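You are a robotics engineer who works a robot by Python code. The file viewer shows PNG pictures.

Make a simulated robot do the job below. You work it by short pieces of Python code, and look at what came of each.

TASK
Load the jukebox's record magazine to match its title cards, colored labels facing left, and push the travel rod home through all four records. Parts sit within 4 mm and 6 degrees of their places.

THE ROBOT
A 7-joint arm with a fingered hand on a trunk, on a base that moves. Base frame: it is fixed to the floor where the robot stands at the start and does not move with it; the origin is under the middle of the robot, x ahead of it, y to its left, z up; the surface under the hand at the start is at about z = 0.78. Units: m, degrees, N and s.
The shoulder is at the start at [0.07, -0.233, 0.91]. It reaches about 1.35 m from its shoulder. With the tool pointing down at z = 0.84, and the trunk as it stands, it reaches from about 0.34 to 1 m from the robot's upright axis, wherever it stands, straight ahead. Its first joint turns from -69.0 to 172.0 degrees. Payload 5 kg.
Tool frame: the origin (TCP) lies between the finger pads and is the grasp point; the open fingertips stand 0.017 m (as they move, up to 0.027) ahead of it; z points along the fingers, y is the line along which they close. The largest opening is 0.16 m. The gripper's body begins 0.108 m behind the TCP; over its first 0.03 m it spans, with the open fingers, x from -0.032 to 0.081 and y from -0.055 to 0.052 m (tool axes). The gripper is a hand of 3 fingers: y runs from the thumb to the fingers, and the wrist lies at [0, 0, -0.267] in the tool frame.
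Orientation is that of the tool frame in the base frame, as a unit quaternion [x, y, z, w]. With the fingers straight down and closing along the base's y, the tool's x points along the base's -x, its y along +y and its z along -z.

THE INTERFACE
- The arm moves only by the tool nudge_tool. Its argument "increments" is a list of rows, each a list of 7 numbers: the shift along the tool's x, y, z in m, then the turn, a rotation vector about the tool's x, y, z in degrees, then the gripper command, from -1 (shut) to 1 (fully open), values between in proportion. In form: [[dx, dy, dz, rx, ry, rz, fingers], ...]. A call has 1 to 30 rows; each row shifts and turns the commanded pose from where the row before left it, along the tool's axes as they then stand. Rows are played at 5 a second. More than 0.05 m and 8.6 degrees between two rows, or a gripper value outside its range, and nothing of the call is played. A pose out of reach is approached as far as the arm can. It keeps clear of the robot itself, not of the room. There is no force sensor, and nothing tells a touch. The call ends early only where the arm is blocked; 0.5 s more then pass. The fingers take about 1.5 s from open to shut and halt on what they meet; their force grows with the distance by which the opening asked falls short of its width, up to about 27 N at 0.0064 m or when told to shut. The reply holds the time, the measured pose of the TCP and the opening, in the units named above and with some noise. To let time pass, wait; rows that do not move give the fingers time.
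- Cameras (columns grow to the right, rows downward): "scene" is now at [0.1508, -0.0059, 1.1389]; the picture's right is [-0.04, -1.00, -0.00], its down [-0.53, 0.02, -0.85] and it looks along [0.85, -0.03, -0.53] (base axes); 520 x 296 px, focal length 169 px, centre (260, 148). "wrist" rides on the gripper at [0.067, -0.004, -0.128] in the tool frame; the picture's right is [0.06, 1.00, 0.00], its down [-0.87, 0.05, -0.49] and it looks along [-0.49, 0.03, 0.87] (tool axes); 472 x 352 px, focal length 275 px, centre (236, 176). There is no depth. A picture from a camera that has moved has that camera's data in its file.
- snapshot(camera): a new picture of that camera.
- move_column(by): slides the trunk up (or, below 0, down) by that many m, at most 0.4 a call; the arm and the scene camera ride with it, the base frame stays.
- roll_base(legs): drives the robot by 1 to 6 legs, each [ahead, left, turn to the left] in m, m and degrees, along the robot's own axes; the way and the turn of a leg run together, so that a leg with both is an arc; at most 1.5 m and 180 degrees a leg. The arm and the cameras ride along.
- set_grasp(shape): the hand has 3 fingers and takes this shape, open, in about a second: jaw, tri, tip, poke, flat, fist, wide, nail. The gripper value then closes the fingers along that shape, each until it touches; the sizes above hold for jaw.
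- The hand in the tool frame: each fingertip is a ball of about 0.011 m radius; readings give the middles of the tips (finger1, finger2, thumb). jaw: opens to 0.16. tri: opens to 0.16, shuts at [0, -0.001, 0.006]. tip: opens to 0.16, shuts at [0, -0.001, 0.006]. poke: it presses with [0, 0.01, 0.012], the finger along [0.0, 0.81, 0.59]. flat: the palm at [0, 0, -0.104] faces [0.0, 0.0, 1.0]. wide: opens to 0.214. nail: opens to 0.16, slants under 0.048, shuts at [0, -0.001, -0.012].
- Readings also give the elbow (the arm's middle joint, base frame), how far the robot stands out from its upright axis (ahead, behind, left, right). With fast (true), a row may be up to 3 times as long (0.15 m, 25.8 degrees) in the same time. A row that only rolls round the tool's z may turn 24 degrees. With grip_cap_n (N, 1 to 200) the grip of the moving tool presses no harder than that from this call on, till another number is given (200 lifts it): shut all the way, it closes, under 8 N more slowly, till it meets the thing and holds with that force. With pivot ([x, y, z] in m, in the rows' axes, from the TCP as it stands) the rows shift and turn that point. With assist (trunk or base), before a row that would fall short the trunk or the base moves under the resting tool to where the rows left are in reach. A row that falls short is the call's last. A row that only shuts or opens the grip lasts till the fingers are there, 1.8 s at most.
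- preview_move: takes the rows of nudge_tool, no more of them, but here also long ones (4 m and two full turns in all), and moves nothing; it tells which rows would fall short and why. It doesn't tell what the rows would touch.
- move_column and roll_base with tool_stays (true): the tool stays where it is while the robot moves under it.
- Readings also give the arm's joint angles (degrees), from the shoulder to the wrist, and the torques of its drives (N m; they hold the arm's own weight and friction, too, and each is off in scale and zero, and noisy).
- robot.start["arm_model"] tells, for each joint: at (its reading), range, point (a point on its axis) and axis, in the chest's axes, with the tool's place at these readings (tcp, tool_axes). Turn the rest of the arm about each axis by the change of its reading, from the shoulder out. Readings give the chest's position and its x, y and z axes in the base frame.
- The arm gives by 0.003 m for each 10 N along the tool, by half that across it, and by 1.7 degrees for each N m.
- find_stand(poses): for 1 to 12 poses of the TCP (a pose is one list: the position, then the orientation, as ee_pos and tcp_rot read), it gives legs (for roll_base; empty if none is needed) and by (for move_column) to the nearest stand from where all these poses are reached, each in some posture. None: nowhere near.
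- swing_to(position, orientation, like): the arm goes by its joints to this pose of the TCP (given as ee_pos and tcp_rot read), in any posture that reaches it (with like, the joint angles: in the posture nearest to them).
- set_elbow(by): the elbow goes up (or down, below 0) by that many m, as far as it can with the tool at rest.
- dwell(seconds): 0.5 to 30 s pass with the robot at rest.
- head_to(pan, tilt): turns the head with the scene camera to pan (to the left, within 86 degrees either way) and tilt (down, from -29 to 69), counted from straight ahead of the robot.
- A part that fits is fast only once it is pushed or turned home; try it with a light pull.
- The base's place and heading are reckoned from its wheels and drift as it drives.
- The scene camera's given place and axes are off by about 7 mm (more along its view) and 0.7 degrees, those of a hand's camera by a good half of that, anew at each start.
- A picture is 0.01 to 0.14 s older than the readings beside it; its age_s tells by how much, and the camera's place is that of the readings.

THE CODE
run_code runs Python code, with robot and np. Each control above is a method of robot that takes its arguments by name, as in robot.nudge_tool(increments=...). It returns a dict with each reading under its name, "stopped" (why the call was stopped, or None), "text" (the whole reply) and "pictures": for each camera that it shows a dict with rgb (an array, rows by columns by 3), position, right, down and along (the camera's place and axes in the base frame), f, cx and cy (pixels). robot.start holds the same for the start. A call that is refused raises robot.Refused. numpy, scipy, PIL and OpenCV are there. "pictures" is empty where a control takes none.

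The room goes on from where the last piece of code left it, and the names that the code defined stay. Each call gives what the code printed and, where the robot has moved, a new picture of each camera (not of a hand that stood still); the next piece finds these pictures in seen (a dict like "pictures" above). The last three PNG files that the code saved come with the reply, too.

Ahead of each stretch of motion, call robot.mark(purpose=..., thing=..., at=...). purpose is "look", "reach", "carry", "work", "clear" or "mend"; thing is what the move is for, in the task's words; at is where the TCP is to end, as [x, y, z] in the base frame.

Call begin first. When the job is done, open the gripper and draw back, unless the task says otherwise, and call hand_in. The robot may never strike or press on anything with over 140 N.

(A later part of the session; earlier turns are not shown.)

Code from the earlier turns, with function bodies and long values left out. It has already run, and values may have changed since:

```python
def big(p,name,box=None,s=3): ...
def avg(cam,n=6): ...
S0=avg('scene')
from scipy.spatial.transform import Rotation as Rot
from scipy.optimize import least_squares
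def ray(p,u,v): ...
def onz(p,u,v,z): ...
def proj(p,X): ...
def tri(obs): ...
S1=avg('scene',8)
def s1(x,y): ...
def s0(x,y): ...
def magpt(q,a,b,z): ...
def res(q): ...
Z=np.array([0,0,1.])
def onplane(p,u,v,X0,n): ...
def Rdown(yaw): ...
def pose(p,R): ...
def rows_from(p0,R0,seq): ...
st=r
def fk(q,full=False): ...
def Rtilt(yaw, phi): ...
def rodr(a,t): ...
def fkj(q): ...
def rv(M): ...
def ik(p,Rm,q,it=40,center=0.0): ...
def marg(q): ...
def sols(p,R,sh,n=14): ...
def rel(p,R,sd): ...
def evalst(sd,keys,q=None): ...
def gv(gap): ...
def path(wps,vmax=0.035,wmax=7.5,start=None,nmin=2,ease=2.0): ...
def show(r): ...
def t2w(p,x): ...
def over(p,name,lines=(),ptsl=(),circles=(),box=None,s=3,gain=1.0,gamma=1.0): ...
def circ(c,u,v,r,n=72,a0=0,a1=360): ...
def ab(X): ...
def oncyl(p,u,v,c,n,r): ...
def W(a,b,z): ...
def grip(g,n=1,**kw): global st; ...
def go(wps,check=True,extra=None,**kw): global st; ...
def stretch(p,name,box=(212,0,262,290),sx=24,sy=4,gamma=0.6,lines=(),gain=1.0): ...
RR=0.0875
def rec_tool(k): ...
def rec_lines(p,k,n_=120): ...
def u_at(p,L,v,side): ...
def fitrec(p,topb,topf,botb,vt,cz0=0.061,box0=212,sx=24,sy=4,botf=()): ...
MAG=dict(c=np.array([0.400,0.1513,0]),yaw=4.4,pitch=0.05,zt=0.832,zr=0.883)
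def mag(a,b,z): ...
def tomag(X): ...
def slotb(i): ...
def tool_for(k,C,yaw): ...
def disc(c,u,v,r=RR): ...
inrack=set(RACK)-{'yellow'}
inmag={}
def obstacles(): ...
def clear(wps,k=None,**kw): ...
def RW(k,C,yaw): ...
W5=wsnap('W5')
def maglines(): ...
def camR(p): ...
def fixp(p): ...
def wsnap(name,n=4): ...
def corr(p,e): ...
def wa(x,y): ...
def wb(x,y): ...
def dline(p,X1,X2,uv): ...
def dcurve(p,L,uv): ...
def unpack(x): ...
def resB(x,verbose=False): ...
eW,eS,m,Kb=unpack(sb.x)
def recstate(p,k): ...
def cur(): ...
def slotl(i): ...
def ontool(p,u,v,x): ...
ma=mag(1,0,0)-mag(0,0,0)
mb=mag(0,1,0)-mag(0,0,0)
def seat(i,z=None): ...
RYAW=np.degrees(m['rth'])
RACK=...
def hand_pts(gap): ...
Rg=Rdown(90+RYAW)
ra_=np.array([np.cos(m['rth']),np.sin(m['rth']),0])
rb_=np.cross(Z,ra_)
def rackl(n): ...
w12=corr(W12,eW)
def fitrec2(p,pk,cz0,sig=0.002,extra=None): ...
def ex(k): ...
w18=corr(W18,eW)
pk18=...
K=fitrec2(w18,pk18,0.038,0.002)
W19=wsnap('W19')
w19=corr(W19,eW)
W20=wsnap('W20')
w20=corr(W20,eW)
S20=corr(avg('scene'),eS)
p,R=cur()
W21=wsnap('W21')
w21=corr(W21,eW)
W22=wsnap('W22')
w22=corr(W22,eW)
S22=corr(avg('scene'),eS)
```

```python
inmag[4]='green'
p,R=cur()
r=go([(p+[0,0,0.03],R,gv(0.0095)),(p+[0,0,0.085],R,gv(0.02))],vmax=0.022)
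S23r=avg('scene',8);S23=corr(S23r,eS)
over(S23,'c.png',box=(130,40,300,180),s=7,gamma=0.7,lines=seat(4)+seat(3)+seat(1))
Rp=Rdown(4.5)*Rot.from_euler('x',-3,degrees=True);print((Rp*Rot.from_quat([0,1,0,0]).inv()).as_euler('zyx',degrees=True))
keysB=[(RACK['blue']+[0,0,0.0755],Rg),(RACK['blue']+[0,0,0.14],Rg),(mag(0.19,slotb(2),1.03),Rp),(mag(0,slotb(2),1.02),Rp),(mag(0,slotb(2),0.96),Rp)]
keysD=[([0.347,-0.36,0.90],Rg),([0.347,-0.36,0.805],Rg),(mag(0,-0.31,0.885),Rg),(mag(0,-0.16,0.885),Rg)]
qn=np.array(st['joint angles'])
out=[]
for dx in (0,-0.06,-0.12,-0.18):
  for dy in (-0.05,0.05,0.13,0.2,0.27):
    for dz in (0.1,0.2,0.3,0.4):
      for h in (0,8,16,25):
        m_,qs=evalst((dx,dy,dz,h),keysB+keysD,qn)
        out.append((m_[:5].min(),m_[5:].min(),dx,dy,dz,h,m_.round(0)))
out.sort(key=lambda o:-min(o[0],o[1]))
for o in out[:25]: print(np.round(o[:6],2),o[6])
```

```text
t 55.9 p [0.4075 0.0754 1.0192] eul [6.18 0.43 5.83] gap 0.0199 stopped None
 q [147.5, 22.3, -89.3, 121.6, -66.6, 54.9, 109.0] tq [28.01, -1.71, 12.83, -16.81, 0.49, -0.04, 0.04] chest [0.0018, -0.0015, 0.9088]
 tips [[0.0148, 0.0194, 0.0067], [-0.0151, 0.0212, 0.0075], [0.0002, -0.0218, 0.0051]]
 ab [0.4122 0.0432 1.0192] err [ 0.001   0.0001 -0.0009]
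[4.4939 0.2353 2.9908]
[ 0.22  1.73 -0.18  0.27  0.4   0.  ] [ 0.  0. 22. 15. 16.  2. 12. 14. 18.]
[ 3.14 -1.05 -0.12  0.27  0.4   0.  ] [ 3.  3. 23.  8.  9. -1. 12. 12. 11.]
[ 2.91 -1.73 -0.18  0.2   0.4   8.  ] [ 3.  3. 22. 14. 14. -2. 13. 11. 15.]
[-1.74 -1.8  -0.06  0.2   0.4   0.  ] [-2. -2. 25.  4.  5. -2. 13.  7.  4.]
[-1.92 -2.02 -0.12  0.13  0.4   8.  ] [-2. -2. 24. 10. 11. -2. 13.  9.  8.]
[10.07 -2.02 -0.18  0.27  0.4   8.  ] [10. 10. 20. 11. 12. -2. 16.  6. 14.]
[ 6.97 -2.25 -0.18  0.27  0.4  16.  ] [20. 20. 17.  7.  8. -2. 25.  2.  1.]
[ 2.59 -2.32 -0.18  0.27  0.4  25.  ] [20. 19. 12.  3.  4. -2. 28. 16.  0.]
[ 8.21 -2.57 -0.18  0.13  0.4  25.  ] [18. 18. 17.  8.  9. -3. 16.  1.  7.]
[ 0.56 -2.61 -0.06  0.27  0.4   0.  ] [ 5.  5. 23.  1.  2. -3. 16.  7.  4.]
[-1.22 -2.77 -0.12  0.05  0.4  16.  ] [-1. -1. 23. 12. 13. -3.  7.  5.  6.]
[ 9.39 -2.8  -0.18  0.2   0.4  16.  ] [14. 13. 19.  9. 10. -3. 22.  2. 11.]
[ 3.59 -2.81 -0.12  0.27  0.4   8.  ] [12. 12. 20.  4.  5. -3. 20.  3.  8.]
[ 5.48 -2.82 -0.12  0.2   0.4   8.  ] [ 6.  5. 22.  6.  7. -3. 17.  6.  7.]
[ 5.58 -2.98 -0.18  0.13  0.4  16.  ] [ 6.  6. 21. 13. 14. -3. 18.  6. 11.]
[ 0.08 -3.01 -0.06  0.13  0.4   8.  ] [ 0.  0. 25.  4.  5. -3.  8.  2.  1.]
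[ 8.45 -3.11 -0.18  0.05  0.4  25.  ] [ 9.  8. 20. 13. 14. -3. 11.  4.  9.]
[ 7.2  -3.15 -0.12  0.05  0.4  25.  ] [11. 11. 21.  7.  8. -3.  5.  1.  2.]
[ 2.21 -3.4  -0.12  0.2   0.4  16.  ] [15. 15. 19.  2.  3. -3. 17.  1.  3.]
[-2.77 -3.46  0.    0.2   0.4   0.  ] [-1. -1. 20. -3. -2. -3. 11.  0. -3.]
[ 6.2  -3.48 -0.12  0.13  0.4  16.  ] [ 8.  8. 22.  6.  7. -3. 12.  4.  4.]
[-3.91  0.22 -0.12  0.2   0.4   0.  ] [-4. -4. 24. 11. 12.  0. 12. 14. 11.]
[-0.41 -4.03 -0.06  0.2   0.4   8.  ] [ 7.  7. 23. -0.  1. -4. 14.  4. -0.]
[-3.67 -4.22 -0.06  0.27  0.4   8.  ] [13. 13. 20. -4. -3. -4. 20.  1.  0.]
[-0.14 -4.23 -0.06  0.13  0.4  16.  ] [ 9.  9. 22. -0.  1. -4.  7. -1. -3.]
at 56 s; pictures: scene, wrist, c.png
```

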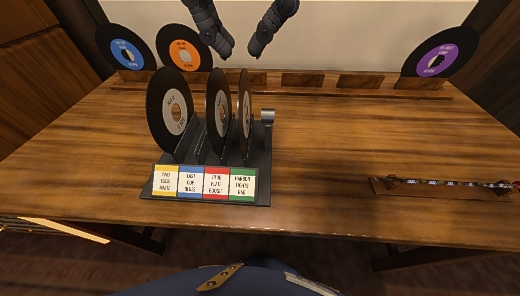

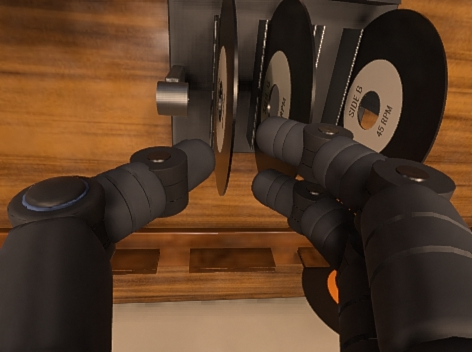

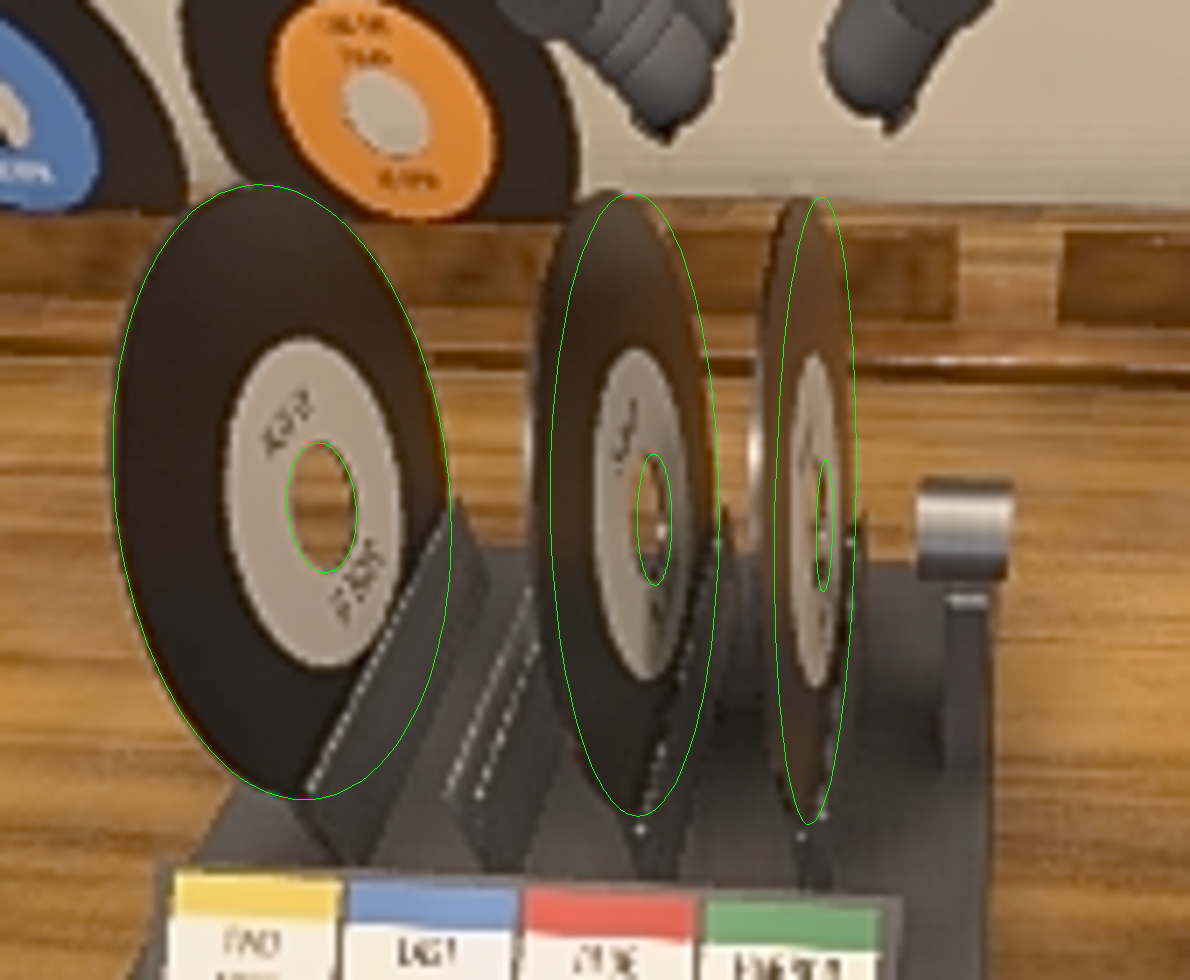

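```python
c0=corr(S0,eS);c1=corr(S1,eS)
for z in(0.80,0.81,0.82):
    print(z,'tip',onz(c0,335+140/9,205+305/9,z),'knobface',onz(c0,335+1210/9,205+180/9,z),'end',onz(c0,335+1330/9,205+168/9,z))
print(tri([(c0,335+143/9,205+305/9),(c1,1128/3,538/3)]))
out=[]
for dx in (-0.06,-0.12,-0.18,-0.24):
  for dy in (0.05,0.13,0.2,0.27):
    for dz in (0.35,0.45,0.55):
      for h in (0,8,16,25):
        m_,qs=evalst((dx,dy,dz,h),keysB,qn)
        m2,qs2=evalst((dx,dy,dz,h),[([0.38,-0.15,0.98],Rdown(60)),([0.36,-0.3,0.9],Rg),([0.36,-0.3,0.9],Rg)]+keysD[1:],qs[-1])
        out.append((m_.min(),m2[2:].min(),dx,dy,dz,h,np.r_[m_,m2].round(0),qs2[3].round(0)))
out.sort(key=lambda o:-min(o[0],o[1]))
for o in out[:25]: print(np.round(o[:6],2),o[6],o[7])
over(corr(W5,eW),'a.png',box=(0,80,45,135),s=20,gamma=0.6)
over(w12,'b.png',box=(65,85,140,150),s=16,gamma=0.6)
```

```text
0.8 tip [ 0.3465 -0.1983  0.8   ] knobface [ 0.3671 -0.471   0.8   ] end [ 0.3691 -0.5035  0.8   ]
0.81 tip [ 0.3409 -0.1927  0.81  ] knobface [ 0.3608 -0.4574  0.81  ] end [ 0.3627 -0.4888  0.81  ]
0.82 tip [ 0.3352 -0.1871  0.82  ] knobface [ 0.3546 -0.4437  0.82  ] end [ 0.3564 -0.4742  0.82  ]
(array([ 0.3415, -0.1946,  0.8083]), [array([0.2, 0.1]), array([-0.2, -0.2])])
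[17.86 17.42 -0.24  0.27  0.55 16.  ] [18. 18. 20. 18. 21.  9. 22. 24. 37. 17. 20.] [ 37.  93. -80. 100. -47.  -5. -72.]
[16.   17.1  -0.24  0.2   0.55 25.  ] [20. 20. 19. 16. 19.  9. 27. 27. 36. 19. 17.] [ 26.  99. -80. 108. -36.  -6. -63.]
[15.14 17.07 -0.24  0.13  0.55 25.  ] [15. 16. 21. 19. 22.  9. 23. 23. 31. 17. 20.] [ 32.  96. -82. 113. -41. -12. -58.]
[14.2  15.21 -0.24  0.27  0.55 25.  ] [21. 20. 18. 14. 17. 13. 32. 32. 42. 26. 15.] [ 24. 101. -83. 102. -31.  -0. -68.]
[14.78 13.84 -0.24  0.27  0.35 16.  ] [ 18.  17.  16.  15.  15. -14.  -3.  14.  31.  24.  17.] [  8. 112. -47. 113. -47.   7. -64.]
[13.27 17.12 -0.18  0.2   0.55 16.  ] [13. 14. 22. 13. 16.  9. 23. 23. 32. 17. 20.] [ 36.  94. -83. 112. -45. -12. -66.]
[12.91 16.18 -0.24  0.2   0.45 25.  ] [19. 18. 16. 13. 14. -3. 22. 21. 29. 21. 16.] [ 18. 108. -69. 115. -38.  -2. -60.]
[12.35 12.54 -0.24  0.2   0.35 25.  ] [ 18.  17.  14.  12.  12. -17.  10.  18.  24.  18.  13.] [ 24. 116. -67. 120. -44.   4. -59.]
[12.14 16.44 -0.18  0.13  0.55 25.  ] [18. 18. 21. 12. 15.  7. 17. 17. 26. 18. 16.] [ 29.  99. -85. 118. -35. -15. -58.]
[10.97 17.78 -0.18  0.27  0.55 16.  ] [20. 21. 20. 11. 14.  9. 28. 28. 38. 18. 19.] [ 27.  97. -77. 106. -40.  -6. -71.]
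[10.17 18.76 -0.24  0.2   0.55 16.  ] [10. 11. 21. 20. 22. 11. 20. 20. 34. 19. 21.] [ 47.  90. -88. 106. -50. -10. -66.]
[10.12 19.14 -0.18  0.27  0.55  8.  ] [10. 10. 22. 15. 18. 11. 19. 19. 32. 19. 21.] [ 53.  88. -92. 104. -52. -10. -74.]
[ 9.13 13.65 -0.24  0.27  0.35 25.  ] [ 18.  17.  10.   9.  10. -19.  15.  24.  29.  21.  14.] [ 26. 118. -73. 114. -42.   8. -65.]
[ 8.91 14.71 -0.18  0.2   0.55 25.  ] [21. 21. 19.  9. 12. 10. 21. 21. 31. 21. 15.] [ 26. 102. -87. 113. -30.  -9. -63.]
[ 8.32 12.76 -0.18  0.05  0.55 25.  ] [ 8.  9. 22. 17. 20.  6. 13. 13. 22. 17. 18.] [ 36.  94. -87. 122. -43. -21. -50.]
[ 7.87 12.88 -0.12  0.13  0.55 16.  ] [ 8.  8. 23. 10. 13.  3. 13. 13. 23. 15. 14.] [ 37.  94. -87. 121. -44. -21. -59.]
[ 7.79 16.68 -0.12  0.27  0.55  8.  ] [12. 12. 22.  8. 11.  9. 22. 24. 34. 17. 17.] [ 39.  93. -83. 110. -47. -11. -74.]
[10.7   7.14 -0.12  0.05  0.55 25.  ] [11. 11. 22. 11. 14. -1.  7.  7. 17. 11. 12.] [ 31.  96. -89. 127. -37. -26. -51.]
[ 7.    9.51 -0.18  0.27  0.35 16.  ] [ 20.  19.  16.   7.   7. -16.   6.  19.  26.  17.  10.] [ 17. 115. -59. 118. -45.   4. -65.]
[ 6.89 16.44 -0.18  0.27  0.55 25.  ] [22. 21. 17.  7. 10. 13. 26. 26. 37. 24. 16.] [ 24. 104. -89. 107. -26.  -3. -68.]
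[ 6.63 18.13 -0.24  0.27  0.55  8.  ] [ 7.  7. 22. 22. 23. 13. 18. 18. 29. 20. 21.] [  64.   84. -100.   98.  -55.   -7.  -74.]
[ 6.49 13.07 -0.12  0.2   0.55 16.  ] [15. 15. 22.  6. 10.  6. 17. 17. 27. 17. 13.] [ 30.  98. -83. 117. -38. -15. -66.]
[ 7.13  6.46 -0.24  0.27  0.45  8.  ] [ 7.  7. 20. 19. 21.  6.  7.  6. 18. 14. 17.] [  75.   89. -100.  104.  -66.   -6.  -72.]
[ 8.87  6.24 -0.18  0.13  0.45 25.  ] [18. 18. 18.  9. 11. -4. 11. 11. 19.  6.  8.] [ 21. 108. -72. 125. -38. -11. -54.]
[ 5.76 10.19 -0.12  0.13  0.55 25.  ] [19. 19. 21.  6.  9.  1. 11. 11. 21. 13. 10.] [ 27. 101. -90. 123. -29. -19. -59.]
at 56 s; pictures: a.png, b.png
```

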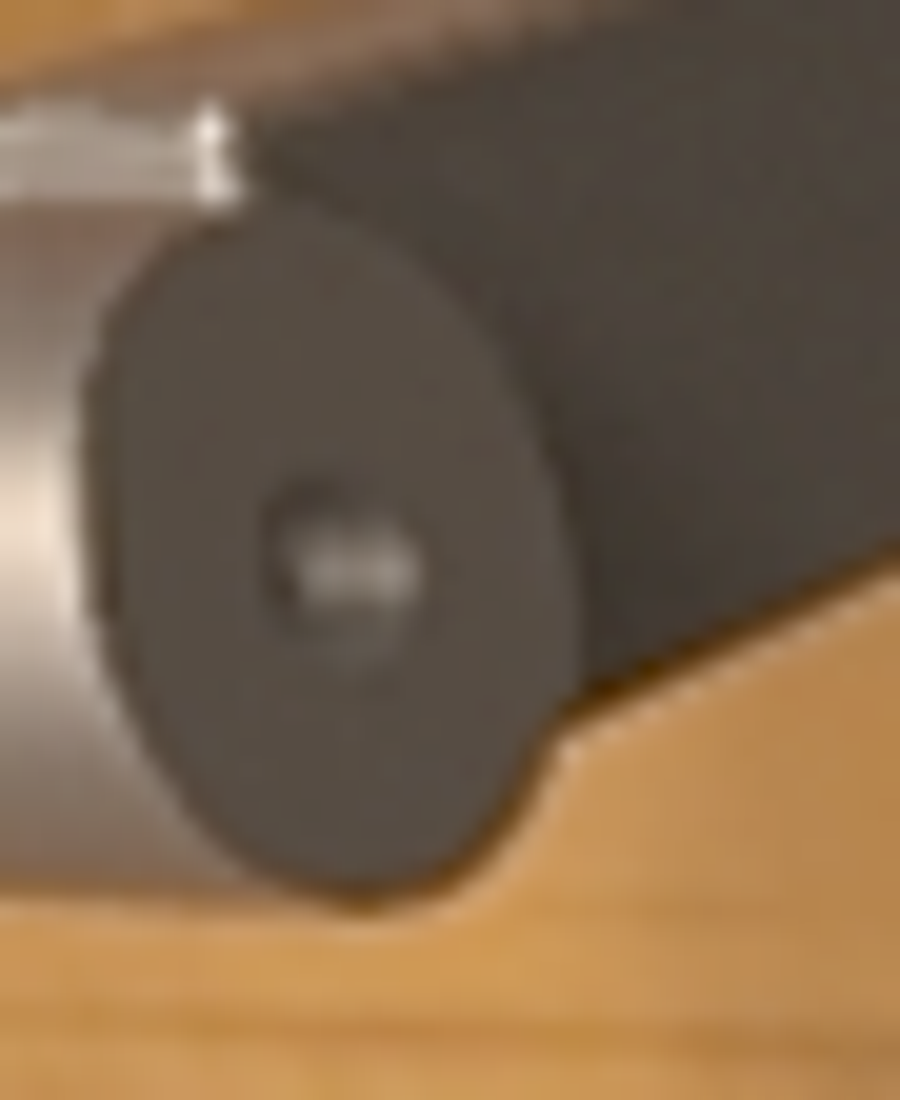

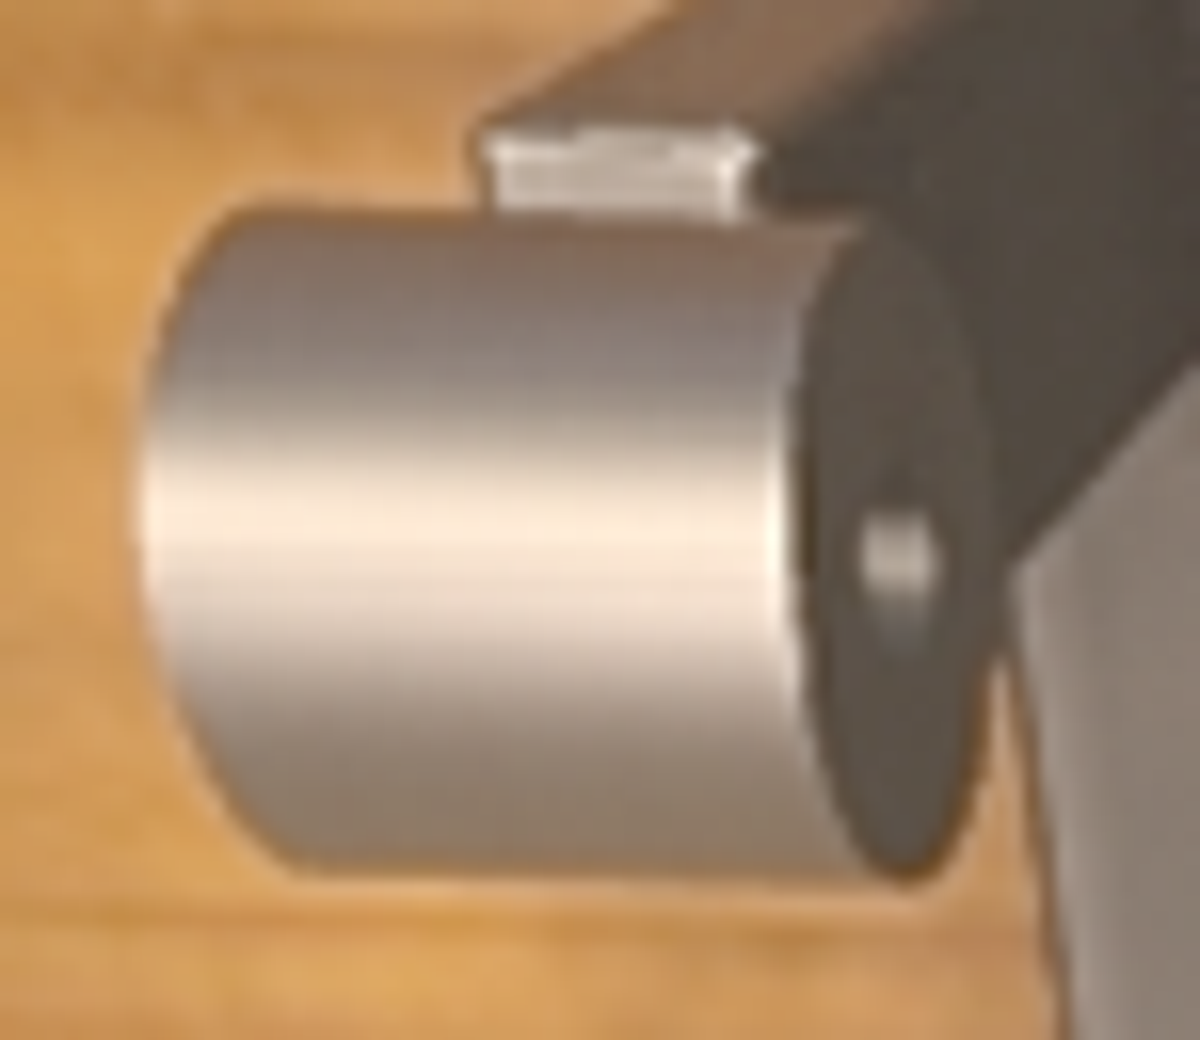

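```python
print('blue')
for dx,dy in((0,0),(-0.05,0),(-0.05,0.05),(0,0.1)):
  for dz in(0,0.1):
    for h in (20,26,32):
        m_,qs=evalst((dx,dy,dz,h),keysB,qn);print(dx,dy,dz,h,m_.round(0),qs[1].round(0),qs[-1].round(0))
print('rod')
for dx,dy in((0,0),(-0.06,0),(-0.06,-0.06),(-0.12,-0.1)):
  for dz in(0,):
    for h in (-15,-25,-35):
        m_,qs=evalst((dx,dy,dz,h),keysD,qn);print(dx,dy,dz,h,m_.round(0),qs[1].round(0),qs[-1].round(0))
```

```text
blue
0 0 0 20 [-7. -9. 16. 16. 17.] [ 146.  -19. -142.   60.  -43.   80.   15.] [149.  25. -99. 127. -62.  50. 127.]
0 0 0 26 [-0. -4. 14. 15. 15.] [ 145.  -14. -141.   62.  -59.   76.    3.] [ 151.   30. -101.  129.  -64.   51.  130.]
0 0 0 32 [ 7.  2. 11. 13. 12.] [ 144.   -8. -139.   64.  -68.   71.   -2.] [ 152.   34. -102.  132.  -66.   52.  132.]
0 0 0.1 20 [-3. -5. 21. 14. 10.] [ 137.  -15. -128.   63.  -65.   63.    2.] [ 142.   24. -101.  134.  -58.   39.  133.]
0 0 0.1 26 [ 4.  2. 19. 11.  7.] [ 136.   -8. -128.   68.  -67.   59.    4.] [ 144.   29. -103.  137.  -60.   40.  136.]
0 0 0.1 32 [11.  9. 16.  9.  5.] [ 137.   -1. -130.   73.  -67.   56.    6.] [ 145.   34. -104.  139.  -61.   40.  139.]
-0.05 0 0 20 [ -9. -11.  17.  16.  20.] [ 143.  -21. -149.   54.  -35.   83.   18.] [ 150.   25. -105.  123.  -63.   50.  120.]
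-0.05 0 0 26 [-2. -6. 14. 14. 18.] [ 143.  -16. -149.   57.  -50.   80.    6.] [ 152.   30. -107.  126.  -65.   50.  122.]
-0.05 0 0 32 [ 5.  0. 11. 12. 15.] [ 141.  -10. -147.   58.  -67.   76.   -6.] [ 154.   35. -109.  129.  -68.   50.  124.]
-0.05 0 0.1 20 [-5. -8. 20. 18. 14.] [ 136.  -18. -136.   57.  -61.   69.   -0.] [ 143.   25. -107.  130.  -59.   39.  126.]
-0.05 0 0.1 26 [ 3. -0. 18. 15. 11.] [ 135.  -10. -134.   61.  -68.   63.   -3.] [ 144.   30. -108.  133.  -61.   39.  128.]
-0.05 0 0.1 32 [10.  7. 15. 12.  8.] [ 135.   -3. -134.   66.  -69.   59.   -1.] [ 146.   35. -110.  136.  -63.   39.  131.]
-0.05 0.05 0 20 [-3. -6. 15. 14. 17.] [ 145.  -16. -143.   60.  -52.   79.    3.] [ 151.   30. -105.  127.  -65.   51.  118.]
-0.05 0.05 0 26 [ 4. -0. 12. 12. 14.] [ 143.  -10. -142.   62.  -66.   74.   -6.] [ 153.   35. -107.  130.  -67.   51.  120.]
-0.05 0.05 0 32 [11.  6.  8.  9. 12.] [ 143.   -3. -141.   66.  -71.   69.   -8.] [ 156.   40. -109.  132.  -70.   52.  122.]
-0.05 0.05 0.1 20 [ 2. -1. 19. 14. 10.] [ 136.  -11. -130.   65.  -67.   61.   -3.] [ 144.   30. -107.  134.  -60.   40.  125.]
-0.05 0.05 0.1 26 [ 9.  6. 16. 11.  7.] [ 136.   -4. -130.   70.  -68.   58.   -0.] [ 146.   36. -109.  137.  -62.   40.  127.]
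-0.05 0.05 0.1 32 [16. 13. 12.  8.  4.] [ 137.    3. -132.   75.  -68.   55.    2.] [ 148.   41. -110.  140.  -65.   41.  129.]
0 0.1 0 20 [ 6.  2. 12. 13.  9.] [ 147.   -8. -131.   71.  -65.   68.   -1.] [152.  36. -99. 135. -66.  54. 124.]
0 0.1 0 26 [12.  8.  9. 11.  7.] [ 147.   -2. -132.   76.  -68.   65.   -0.] [ 154.   40. -100.  137.  -69.   55.  127.]
0 0.1 0 32 [17. 14.  5.  8.  5.] [ 148.    4. -133.   80.  -69.   63.    1.] [ 156.   45. -100.  139.  -72.   57.  129.]
0 0.1 0.1 20 [ 9.  7. 17.  6.  2.] [ 139.   -3. -123.   79.  -65.   55.    6.] [ 145.   35. -101.  142.  -61.   42.  131.]
0 0.1 0.1 26 [15. 13. 14.  4. -1.] [ 140.    3. -125.   84.  -65.   53.    8.] [ 147.   40. -102.  145.  -62.   43.  134.]
0 0.1 0.1 32 [20. 18. 10.  1. -4.] [ 141.    9. -128.   88.  -66.   51.   10.] [ 150.   45. -103.  148.  -65.   45.  137.]
rod
0 0 0 -15 [ 4. -2. 11. 15.] [ 153.   53. -122.  146.  -72.   37.  -21.] [144.  15. -97. 129. -58.  44.  14.]
0 0 0 -25 [ 9.  3. 15. 18.] [ 147.   42. -118.  141.  -66.   35.  -23.] [144.   8. -94. 124. -56.  44.   9.]
0 0 0 -35 [13.  8. 20. 11.] [ 143.   32. -115.  136.  -62.   34.  -27.] [144.   1. -91. 121. -54.  45.   5.]
-0.06 0 0 -15 [ 9.  5. 18. 22.] [ 149.   48. -124.  139.  -71.   34.  -24.] [ 144.   13. -102.  122.  -58.   44.    7.]
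-0.06 0 0 -25 [15. 10. 22. 15.] [ 144.   37. -120.  134.  -65.   34.  -27.] [143.   5. -99. 118. -57.  44.   3.]
-0.06 0 0 -35 [20. 15. 19.  8.] [ 141.   27. -116.  129.  -61.   34.  -30.] [144.  -2. -95. 113. -56.  45.  -2.]
-0.06 -0.06 0 -15 [ 9.  4. 19. 17.] [ 147.   43. -119.  140.  -66.   35.  -15.] [ 143.    7. -100.  119.  -57.   44.   11.]
-0.06 -0.06 0 -25 [14.  9. 22. 10.] [ 143.   33. -115.  135.  -62.   34.  -18.] [143.  -0. -96. 114. -56.  45.   6.]
-0.06 -0.06 0 -35 [19. 14. 14.  3.] [ 140.   23. -112.  130.  -59.   34.  -22.] [145.  -7. -93. 110. -54.  46.   2.]
-0.12 -0.1 0 -15 [16. 10. 24. 11.] [ 143.   35. -118.  134.  -64.   34.  -14.] [ 142.    1. -103.  109.  -58.   45.    6.]
-0.12 -0.1 0 -25 [20. 15. 16.  4.] [ 140.   25. -115.  129.  -60.   34.  -17.] [143.  -6. -99. 104. -58.  46.   1.]
-0.12 -0.1 0 -35 [24. 21.  8. -4.] [ 138.   16. -111.  123.  -58.   35.  -21.] [145. -14. -95. 100. -55.  48.  -2.]
at 56 s; pictures: none, as the robot has not moved
```

```python
robot.mark(purpose="reach",thing="blue record (Last Cup Blues)",at=list(RACK['blue']+[0,0,0.0755]))
r=robot.roll_base(legs=[[-0.01,0.085,28]]);st=r;print(r['text'])
S24r=avg('scene',8);S24=corr(S24r,eS);W24=wsnap('W24');w24=corr(W24,eW)
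def modell(): return maglines()+sum([seat(i) for i in inmag],[])+[circ(RACK[n],rb_,Z,r_,90) for n in inrack for r_ in(RR,0.019)]
over(S24,'a.png',lines=modell(),gamma=0.7)
over(w24,'b.png',lines=modell(),gamma=0.7)
```

```text
clock: 57.8
ee_pos: [0.2956, 0.3363, 1.0174]
tcp_rot: [-0.294, 0.955, 0.048, -0.013]
finger_gap: 0.02
shape: jaw
fingertips: [[0.015, 0.0205, 0.0067], [-0.0151, 0.0212, 0.0075], [0.0002, -0.0218, 0.0051]]
joint angles: [147.6, 22.4, -89.3, 121.7, -66.7, 54.9, 108.9]
joint torques: [27.65, -1.95, 12.9, -16.85, 0.56, -0.15, 0.14]
elbow: [0.4793, -0.1151, 1.36]
trunk travel left (down, up): [-0.3, 0.64]
robot x, y, heading: [-0.0311, 0.077, 28.6]
stands out: [0.472, 0.28, 0.28, 0.487]
chest position: [-0.0259, 0.078, 0.91]
chest axes: [[0.8815, 0.4722, -0.003], [-0.4722, 0.8815, 0.0029], [0.004, -0.0012, 1.0]]
head pan, tilt: [8.1, 49.9]
at 58 s; pictures: scene, wrist, a.png, b.png
```

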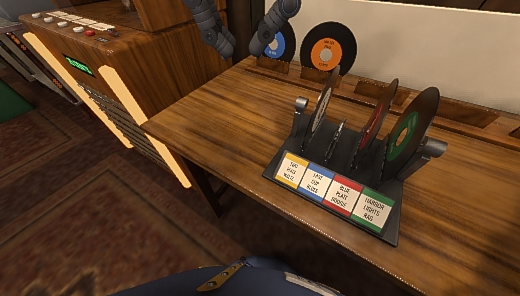

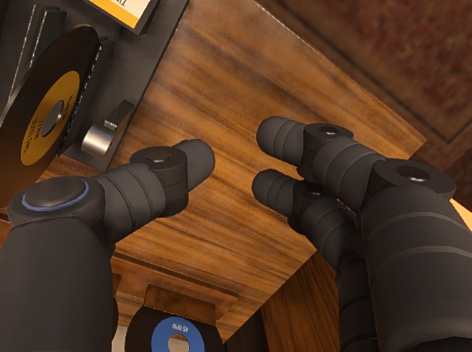

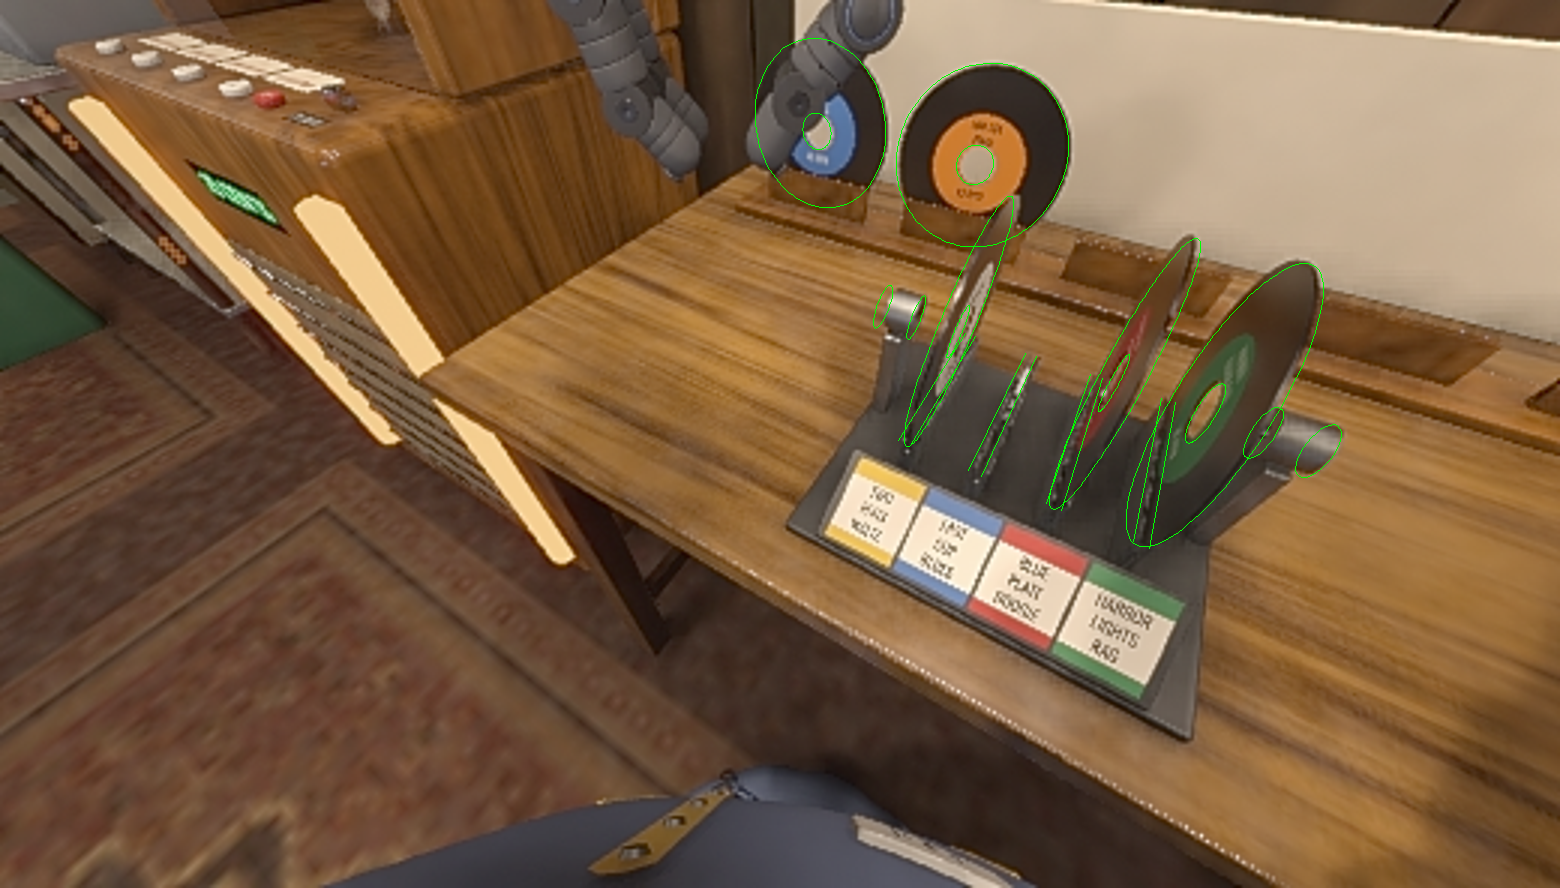

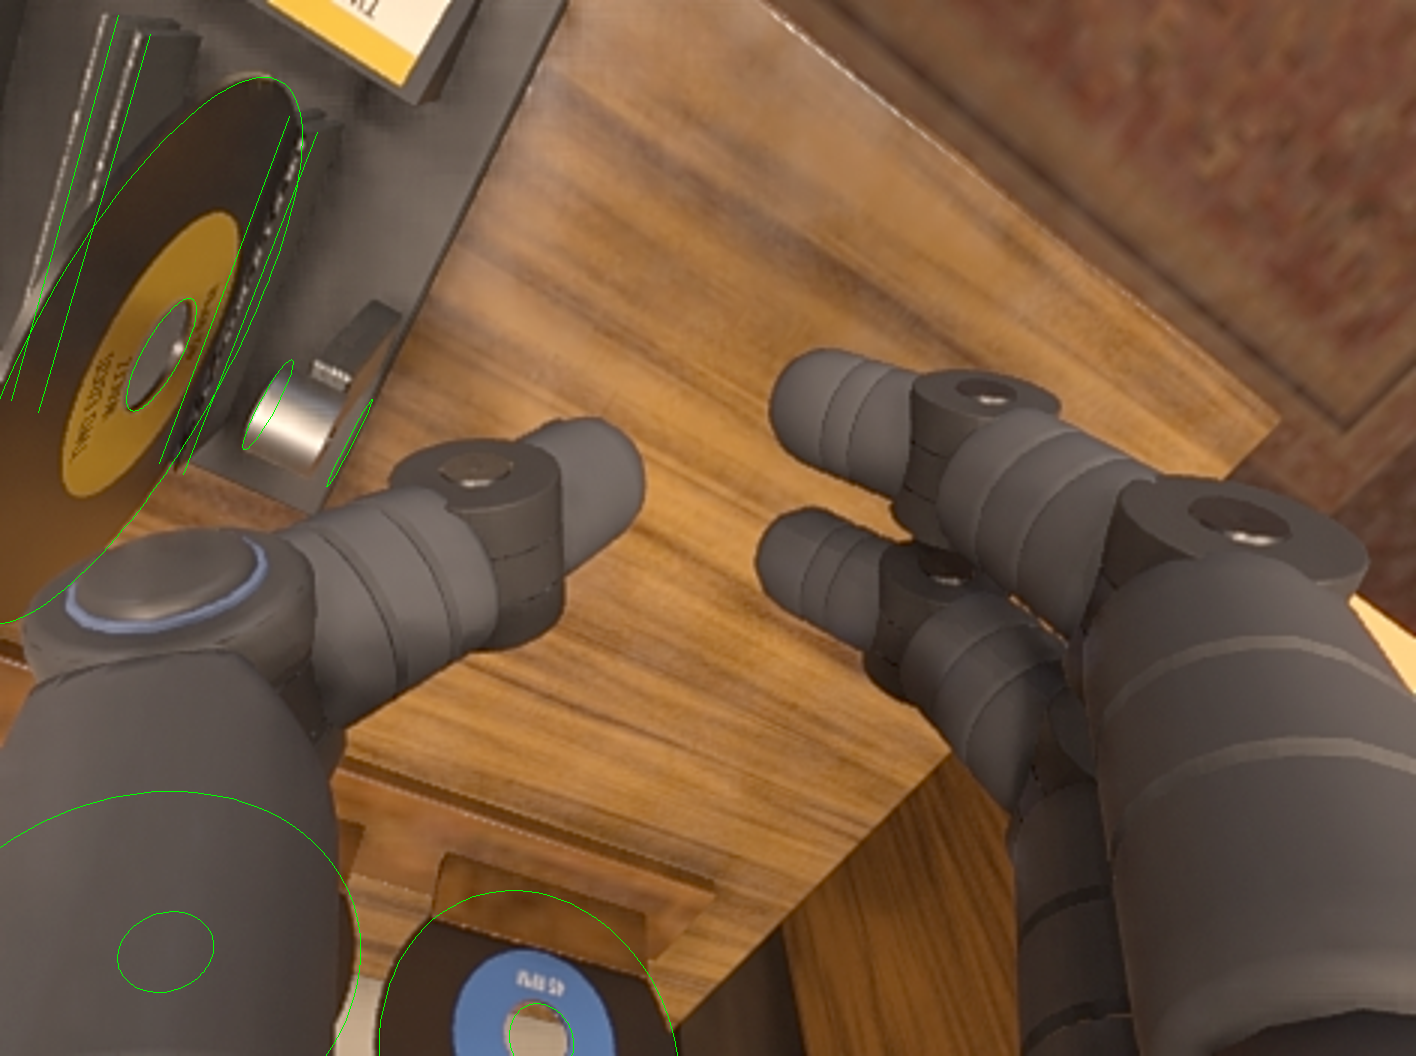

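```python
def apply_drift(dx,dy,dth,piv):
    global RYAW,ra_,rb_,ma,mb,Rg
    Rz=Rot.from_euler('z',dth,degrees=True);f=lambda X:Rz.apply(np.array(X)-piv)+piv+[dx,dy,0]
    MAG['c']=f(MAG['c']);MAG['yaw']+=dth;RYAW+=dth
    for n in RACK: RACK[n]=f(RACK[n])
    ra_=Rz.apply(ra_);rb_=Rz.apply(rb_);ma=Rz.apply(ma);mb=Rz.apply(mb);Rg=Rdown(90+RYAW)
    return f
def fit_drift(obs,piv):
    def res(x):
        Rz=Rot.from_euler('z',x[2],degrees=True)
        return np.concatenate([(proj(p,Rz.apply(np.array(X)-piv)+piv+[x[0],x[1],0])[0]-uv)/s for p,X,uv,s in obs])
    s=least_squares(res,[0,0,0],x_scale=[.001,.001,.1]);print('drift',s.x,s.fun.round(1));return s.x
zt=MAG['zt'];ZB=m['ZB']
obs=[(w24,mag(-.0703,slotb(2)-.0047,zt),(106/3,15/3),1),(w24,mag(-.0703,slotb(2)+.0047,zt),(138/3,32/3),1),(w24,mag(m['PL'],m['PW'],ZB),(318/3,513/3),1),(w24,RACK['blue'],(535/3,1037/3),1),
(S24,mag(m['Pa'],m['PW'],ZB),(788/3,525/3),1),(S24,mag(m['Pa'],-m['PW'],ZB),(1193/3,737/3),1),(S24,RACK['orange'],(977/3,165/3),.7),(S24,mag(0,m['bR'],MAG['zr']),(1291/3,443/3),1)]
piv=MAG['c'].copy();dr=fit_drift(obs,piv);ROD={'tip':np.array([0.3415,-0.1946,0.8083])}
f=apply_drift(*dr,piv);ROD['tip']=f(ROD['tip'])
wps=[(np.array([0.52,0.45,1.03]),Rdown(72),gv(0.03)),(RACK['blue']+[-0.02,-0.005,0.135],Rdown(92),gv(0.03)),(RACK['blue']+[0,0,0.12],Rg,gv(0.03))]
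clear(wps)
print(robot.preview_move(increments=rows_from(*cur(),wps+[(RACK['blue']+[0,0,0.0755],Rg,0),(RACK['blue']+[0,0,0.14],Rg,0),(mag(0.19,slotb(2)+0.08,1.04),Rdown(30),0),(mag(0.19,slotb(2),1.03),Rp,0),(mag(0,slotb(2),1.02),Rp,0),(mag(0,slotb(2),0.96),Rp,0)]))['text'])
```

```text
drift [ 0.0013 -0.0029  0.0928] [-0.3 -0.5  0.3  0.5 -0.7  1.   0.8  0.7 -0.8 -0.3  0.4  1.3  0.1  0.3  0.1 -0.6]
rows 14 {('hand', 'blue'): (np.float64(0.025), 13)}
every row is in reach
fingertips at the last pose, as now bent (base frame): [[0.385, 0.192, 0.955], [0.415, 0.195, 0.955], [0.403, 0.151, 0.955]]
at 58 s; pictures: scene, wrist
```

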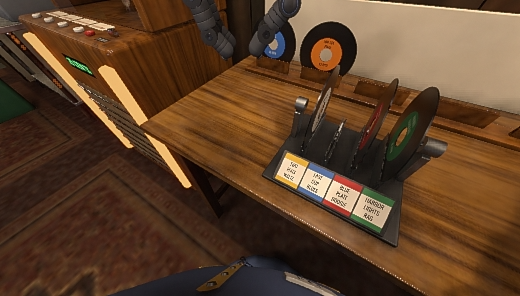

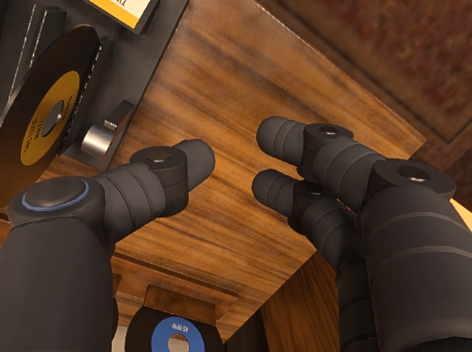

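```python
r=go(wps)
W25=wsnap('W25');w25=corr(W25,eW);S25=corr(avg('scene',8),eS)
stretch(w25,'b.png',lines=rackl('blue'))
over(S25,'c.png',box=(230,0,370,90),s=9,gamma=0.8)
```

```text
t 61.7 p [0.6547 0.5129 1.008 ] eul [94.46 -0.07  0.25] gap 0.0291 stopped None
 q [145.5, -1.7, -134.9, 73.7, -65.6, 64.9, 0.2] tq [45.17, 7.94, 9.65, -17.59, 0.4, 0.09, 0.08] chest [-0.0259, 0.0793, 0.9108]
 tips [[0.0152, 0.0256, 0.0068], [-0.0142, 0.0248, 0.0068], [0.0001, -0.0273, 0.0049]]
 ab [0.6929 0.46   1.008 ] err [-0.0008  0.001   0.0008]
at 62 s; pictures: scene, wrist, b.png, c.png
```

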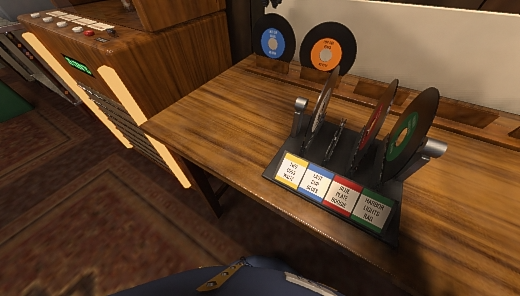

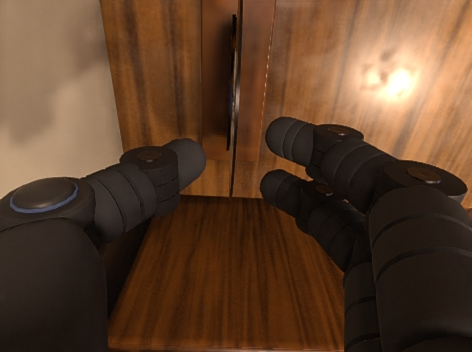

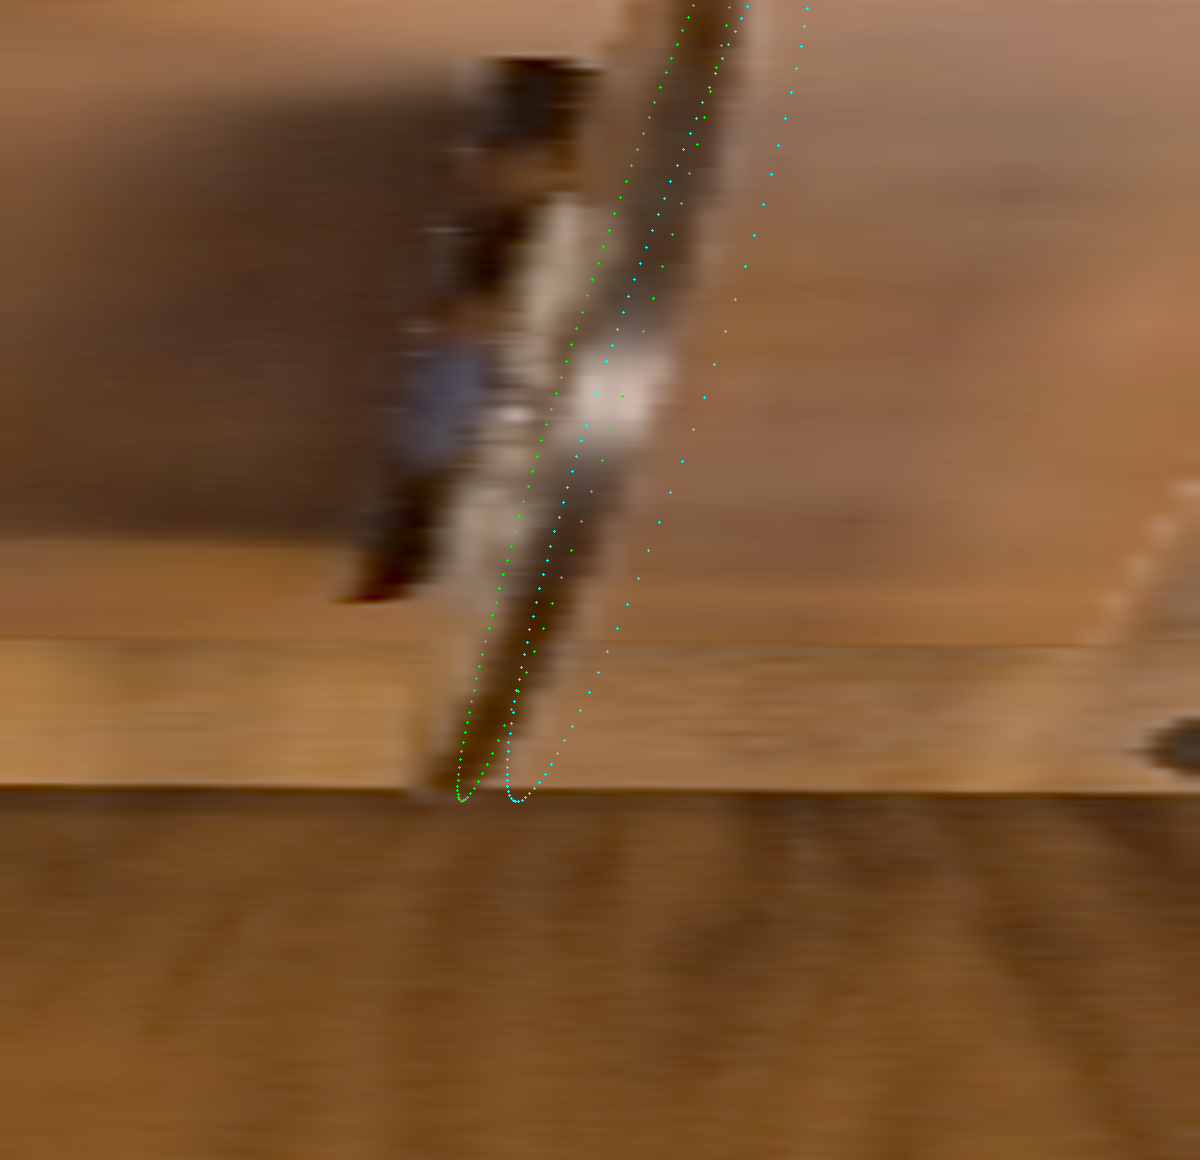

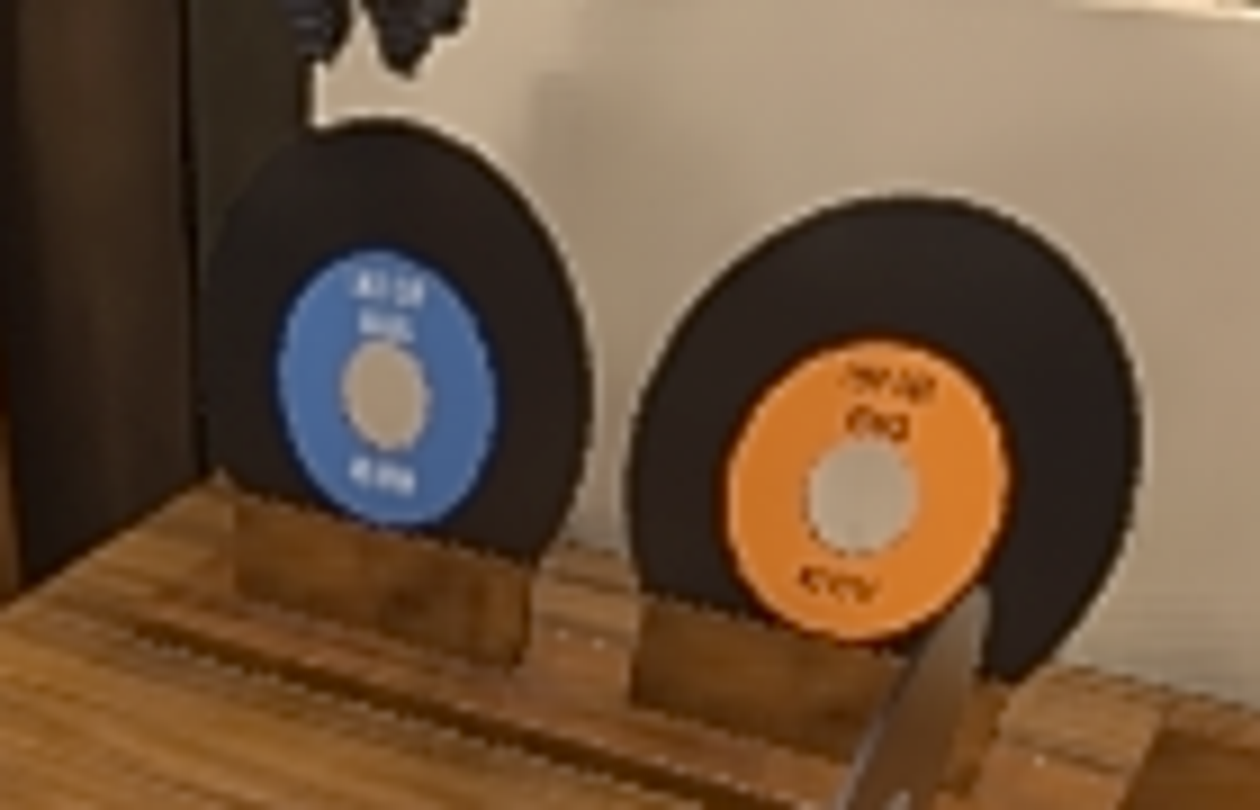

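```python
RACK['blue']=RACK['blue']+ra_*0.0012
r=go([(RACK['blue']+[0,0,0.0755],Rg,gv(0.022))],vmax=0.02)
Wg=wsnap('Wg_blue');wg=corr(Wg,eW)
d=wg['R'].inv().apply(RACK['blue']-wg['p']);print('record centre in tool',d)
assert abs(d[1])<0.003
r=grip(-1,grip_cap_n=15)
inrack.discard('blue')
robot.mark(purpose="carry",thing="blue record to slot 2 (Last Cup Blues)",at=list(mag(0,slotb(2),0.961)))
p,R=cur()
r=go([(p+[0,0,0.062],Rg,-1)],vmax=0.02)
W26=wsnap('W26');w26=corr(W26,eW)
K=np.array([d[0],-0.0005,d[2],-3.0,0.0])
stretch(w26,'a.png',lines=rec_lines(w26,K)[:2])
```

```text
t 63.0 p [0.6548 0.5127 0.9628] eul [94.46 -0.08  0.08] gap 0.0216 stopped None
 q [142.6, 0.9, -131.5, 77.9, -64.5, 58.9, 4.1] tq [46.92, 6.89, 11.79, -16.83, 0.29, -0.09, 0.13] chest [-0.0257, 0.0792, 0.9108]
 tips [[0.0141, 0.0208, 0.0057], [-0.0149, 0.0209, 0.0058], [-0.0004, -0.0222, 0.0049]]
 ab [0.693  0.4597 0.9628] err [-0.0019  0.0007  0.0001]
record centre in tool [ 0.0013 -0.0005  0.0745]
t 64.3 p [0.6549 0.5127 0.9626] eul [94.46  0.01  0.16] gap 0.0 stopped None
 q [142.6, 0.9, -131.5, 77.9, -64.5, 58.9, 4.1] tq [47.8, 6.56, 11.73, -17.53, 0.24, -0.08, 0.24] chest [-0.0257, 0.0792, 0.9108]
 tips [[0.0157, 0.0096, 0.0062], [-0.0151, 0.0083, 0.0054], [-0.0001, -0.011, 0.0051]]
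t 66.0 p [0.6547 0.5125 1.0249] eul [94.54 -0.17 -0.16] gap 0.0 stopped None
 q [146.4, -3.0, -136.3, 71.9, -67.1, 67.2, -2.4] tq [46.95, 7.17, 7.64, -18.36, 0.23, 0.08, 0.16] chest [-0.0258, 0.0793, 0.9108]
 tips [[0.0149, 0.0073, 0.0061], [-0.0155, 0.0078, 0.0062], [-0.0004, -0.0108, 0.004]]
 ab [0.6929 0.4596 1.0249] err [-0.0014 -0.0006  0.0013]
at 66 s; pictures: scene, wrist, a.png
```

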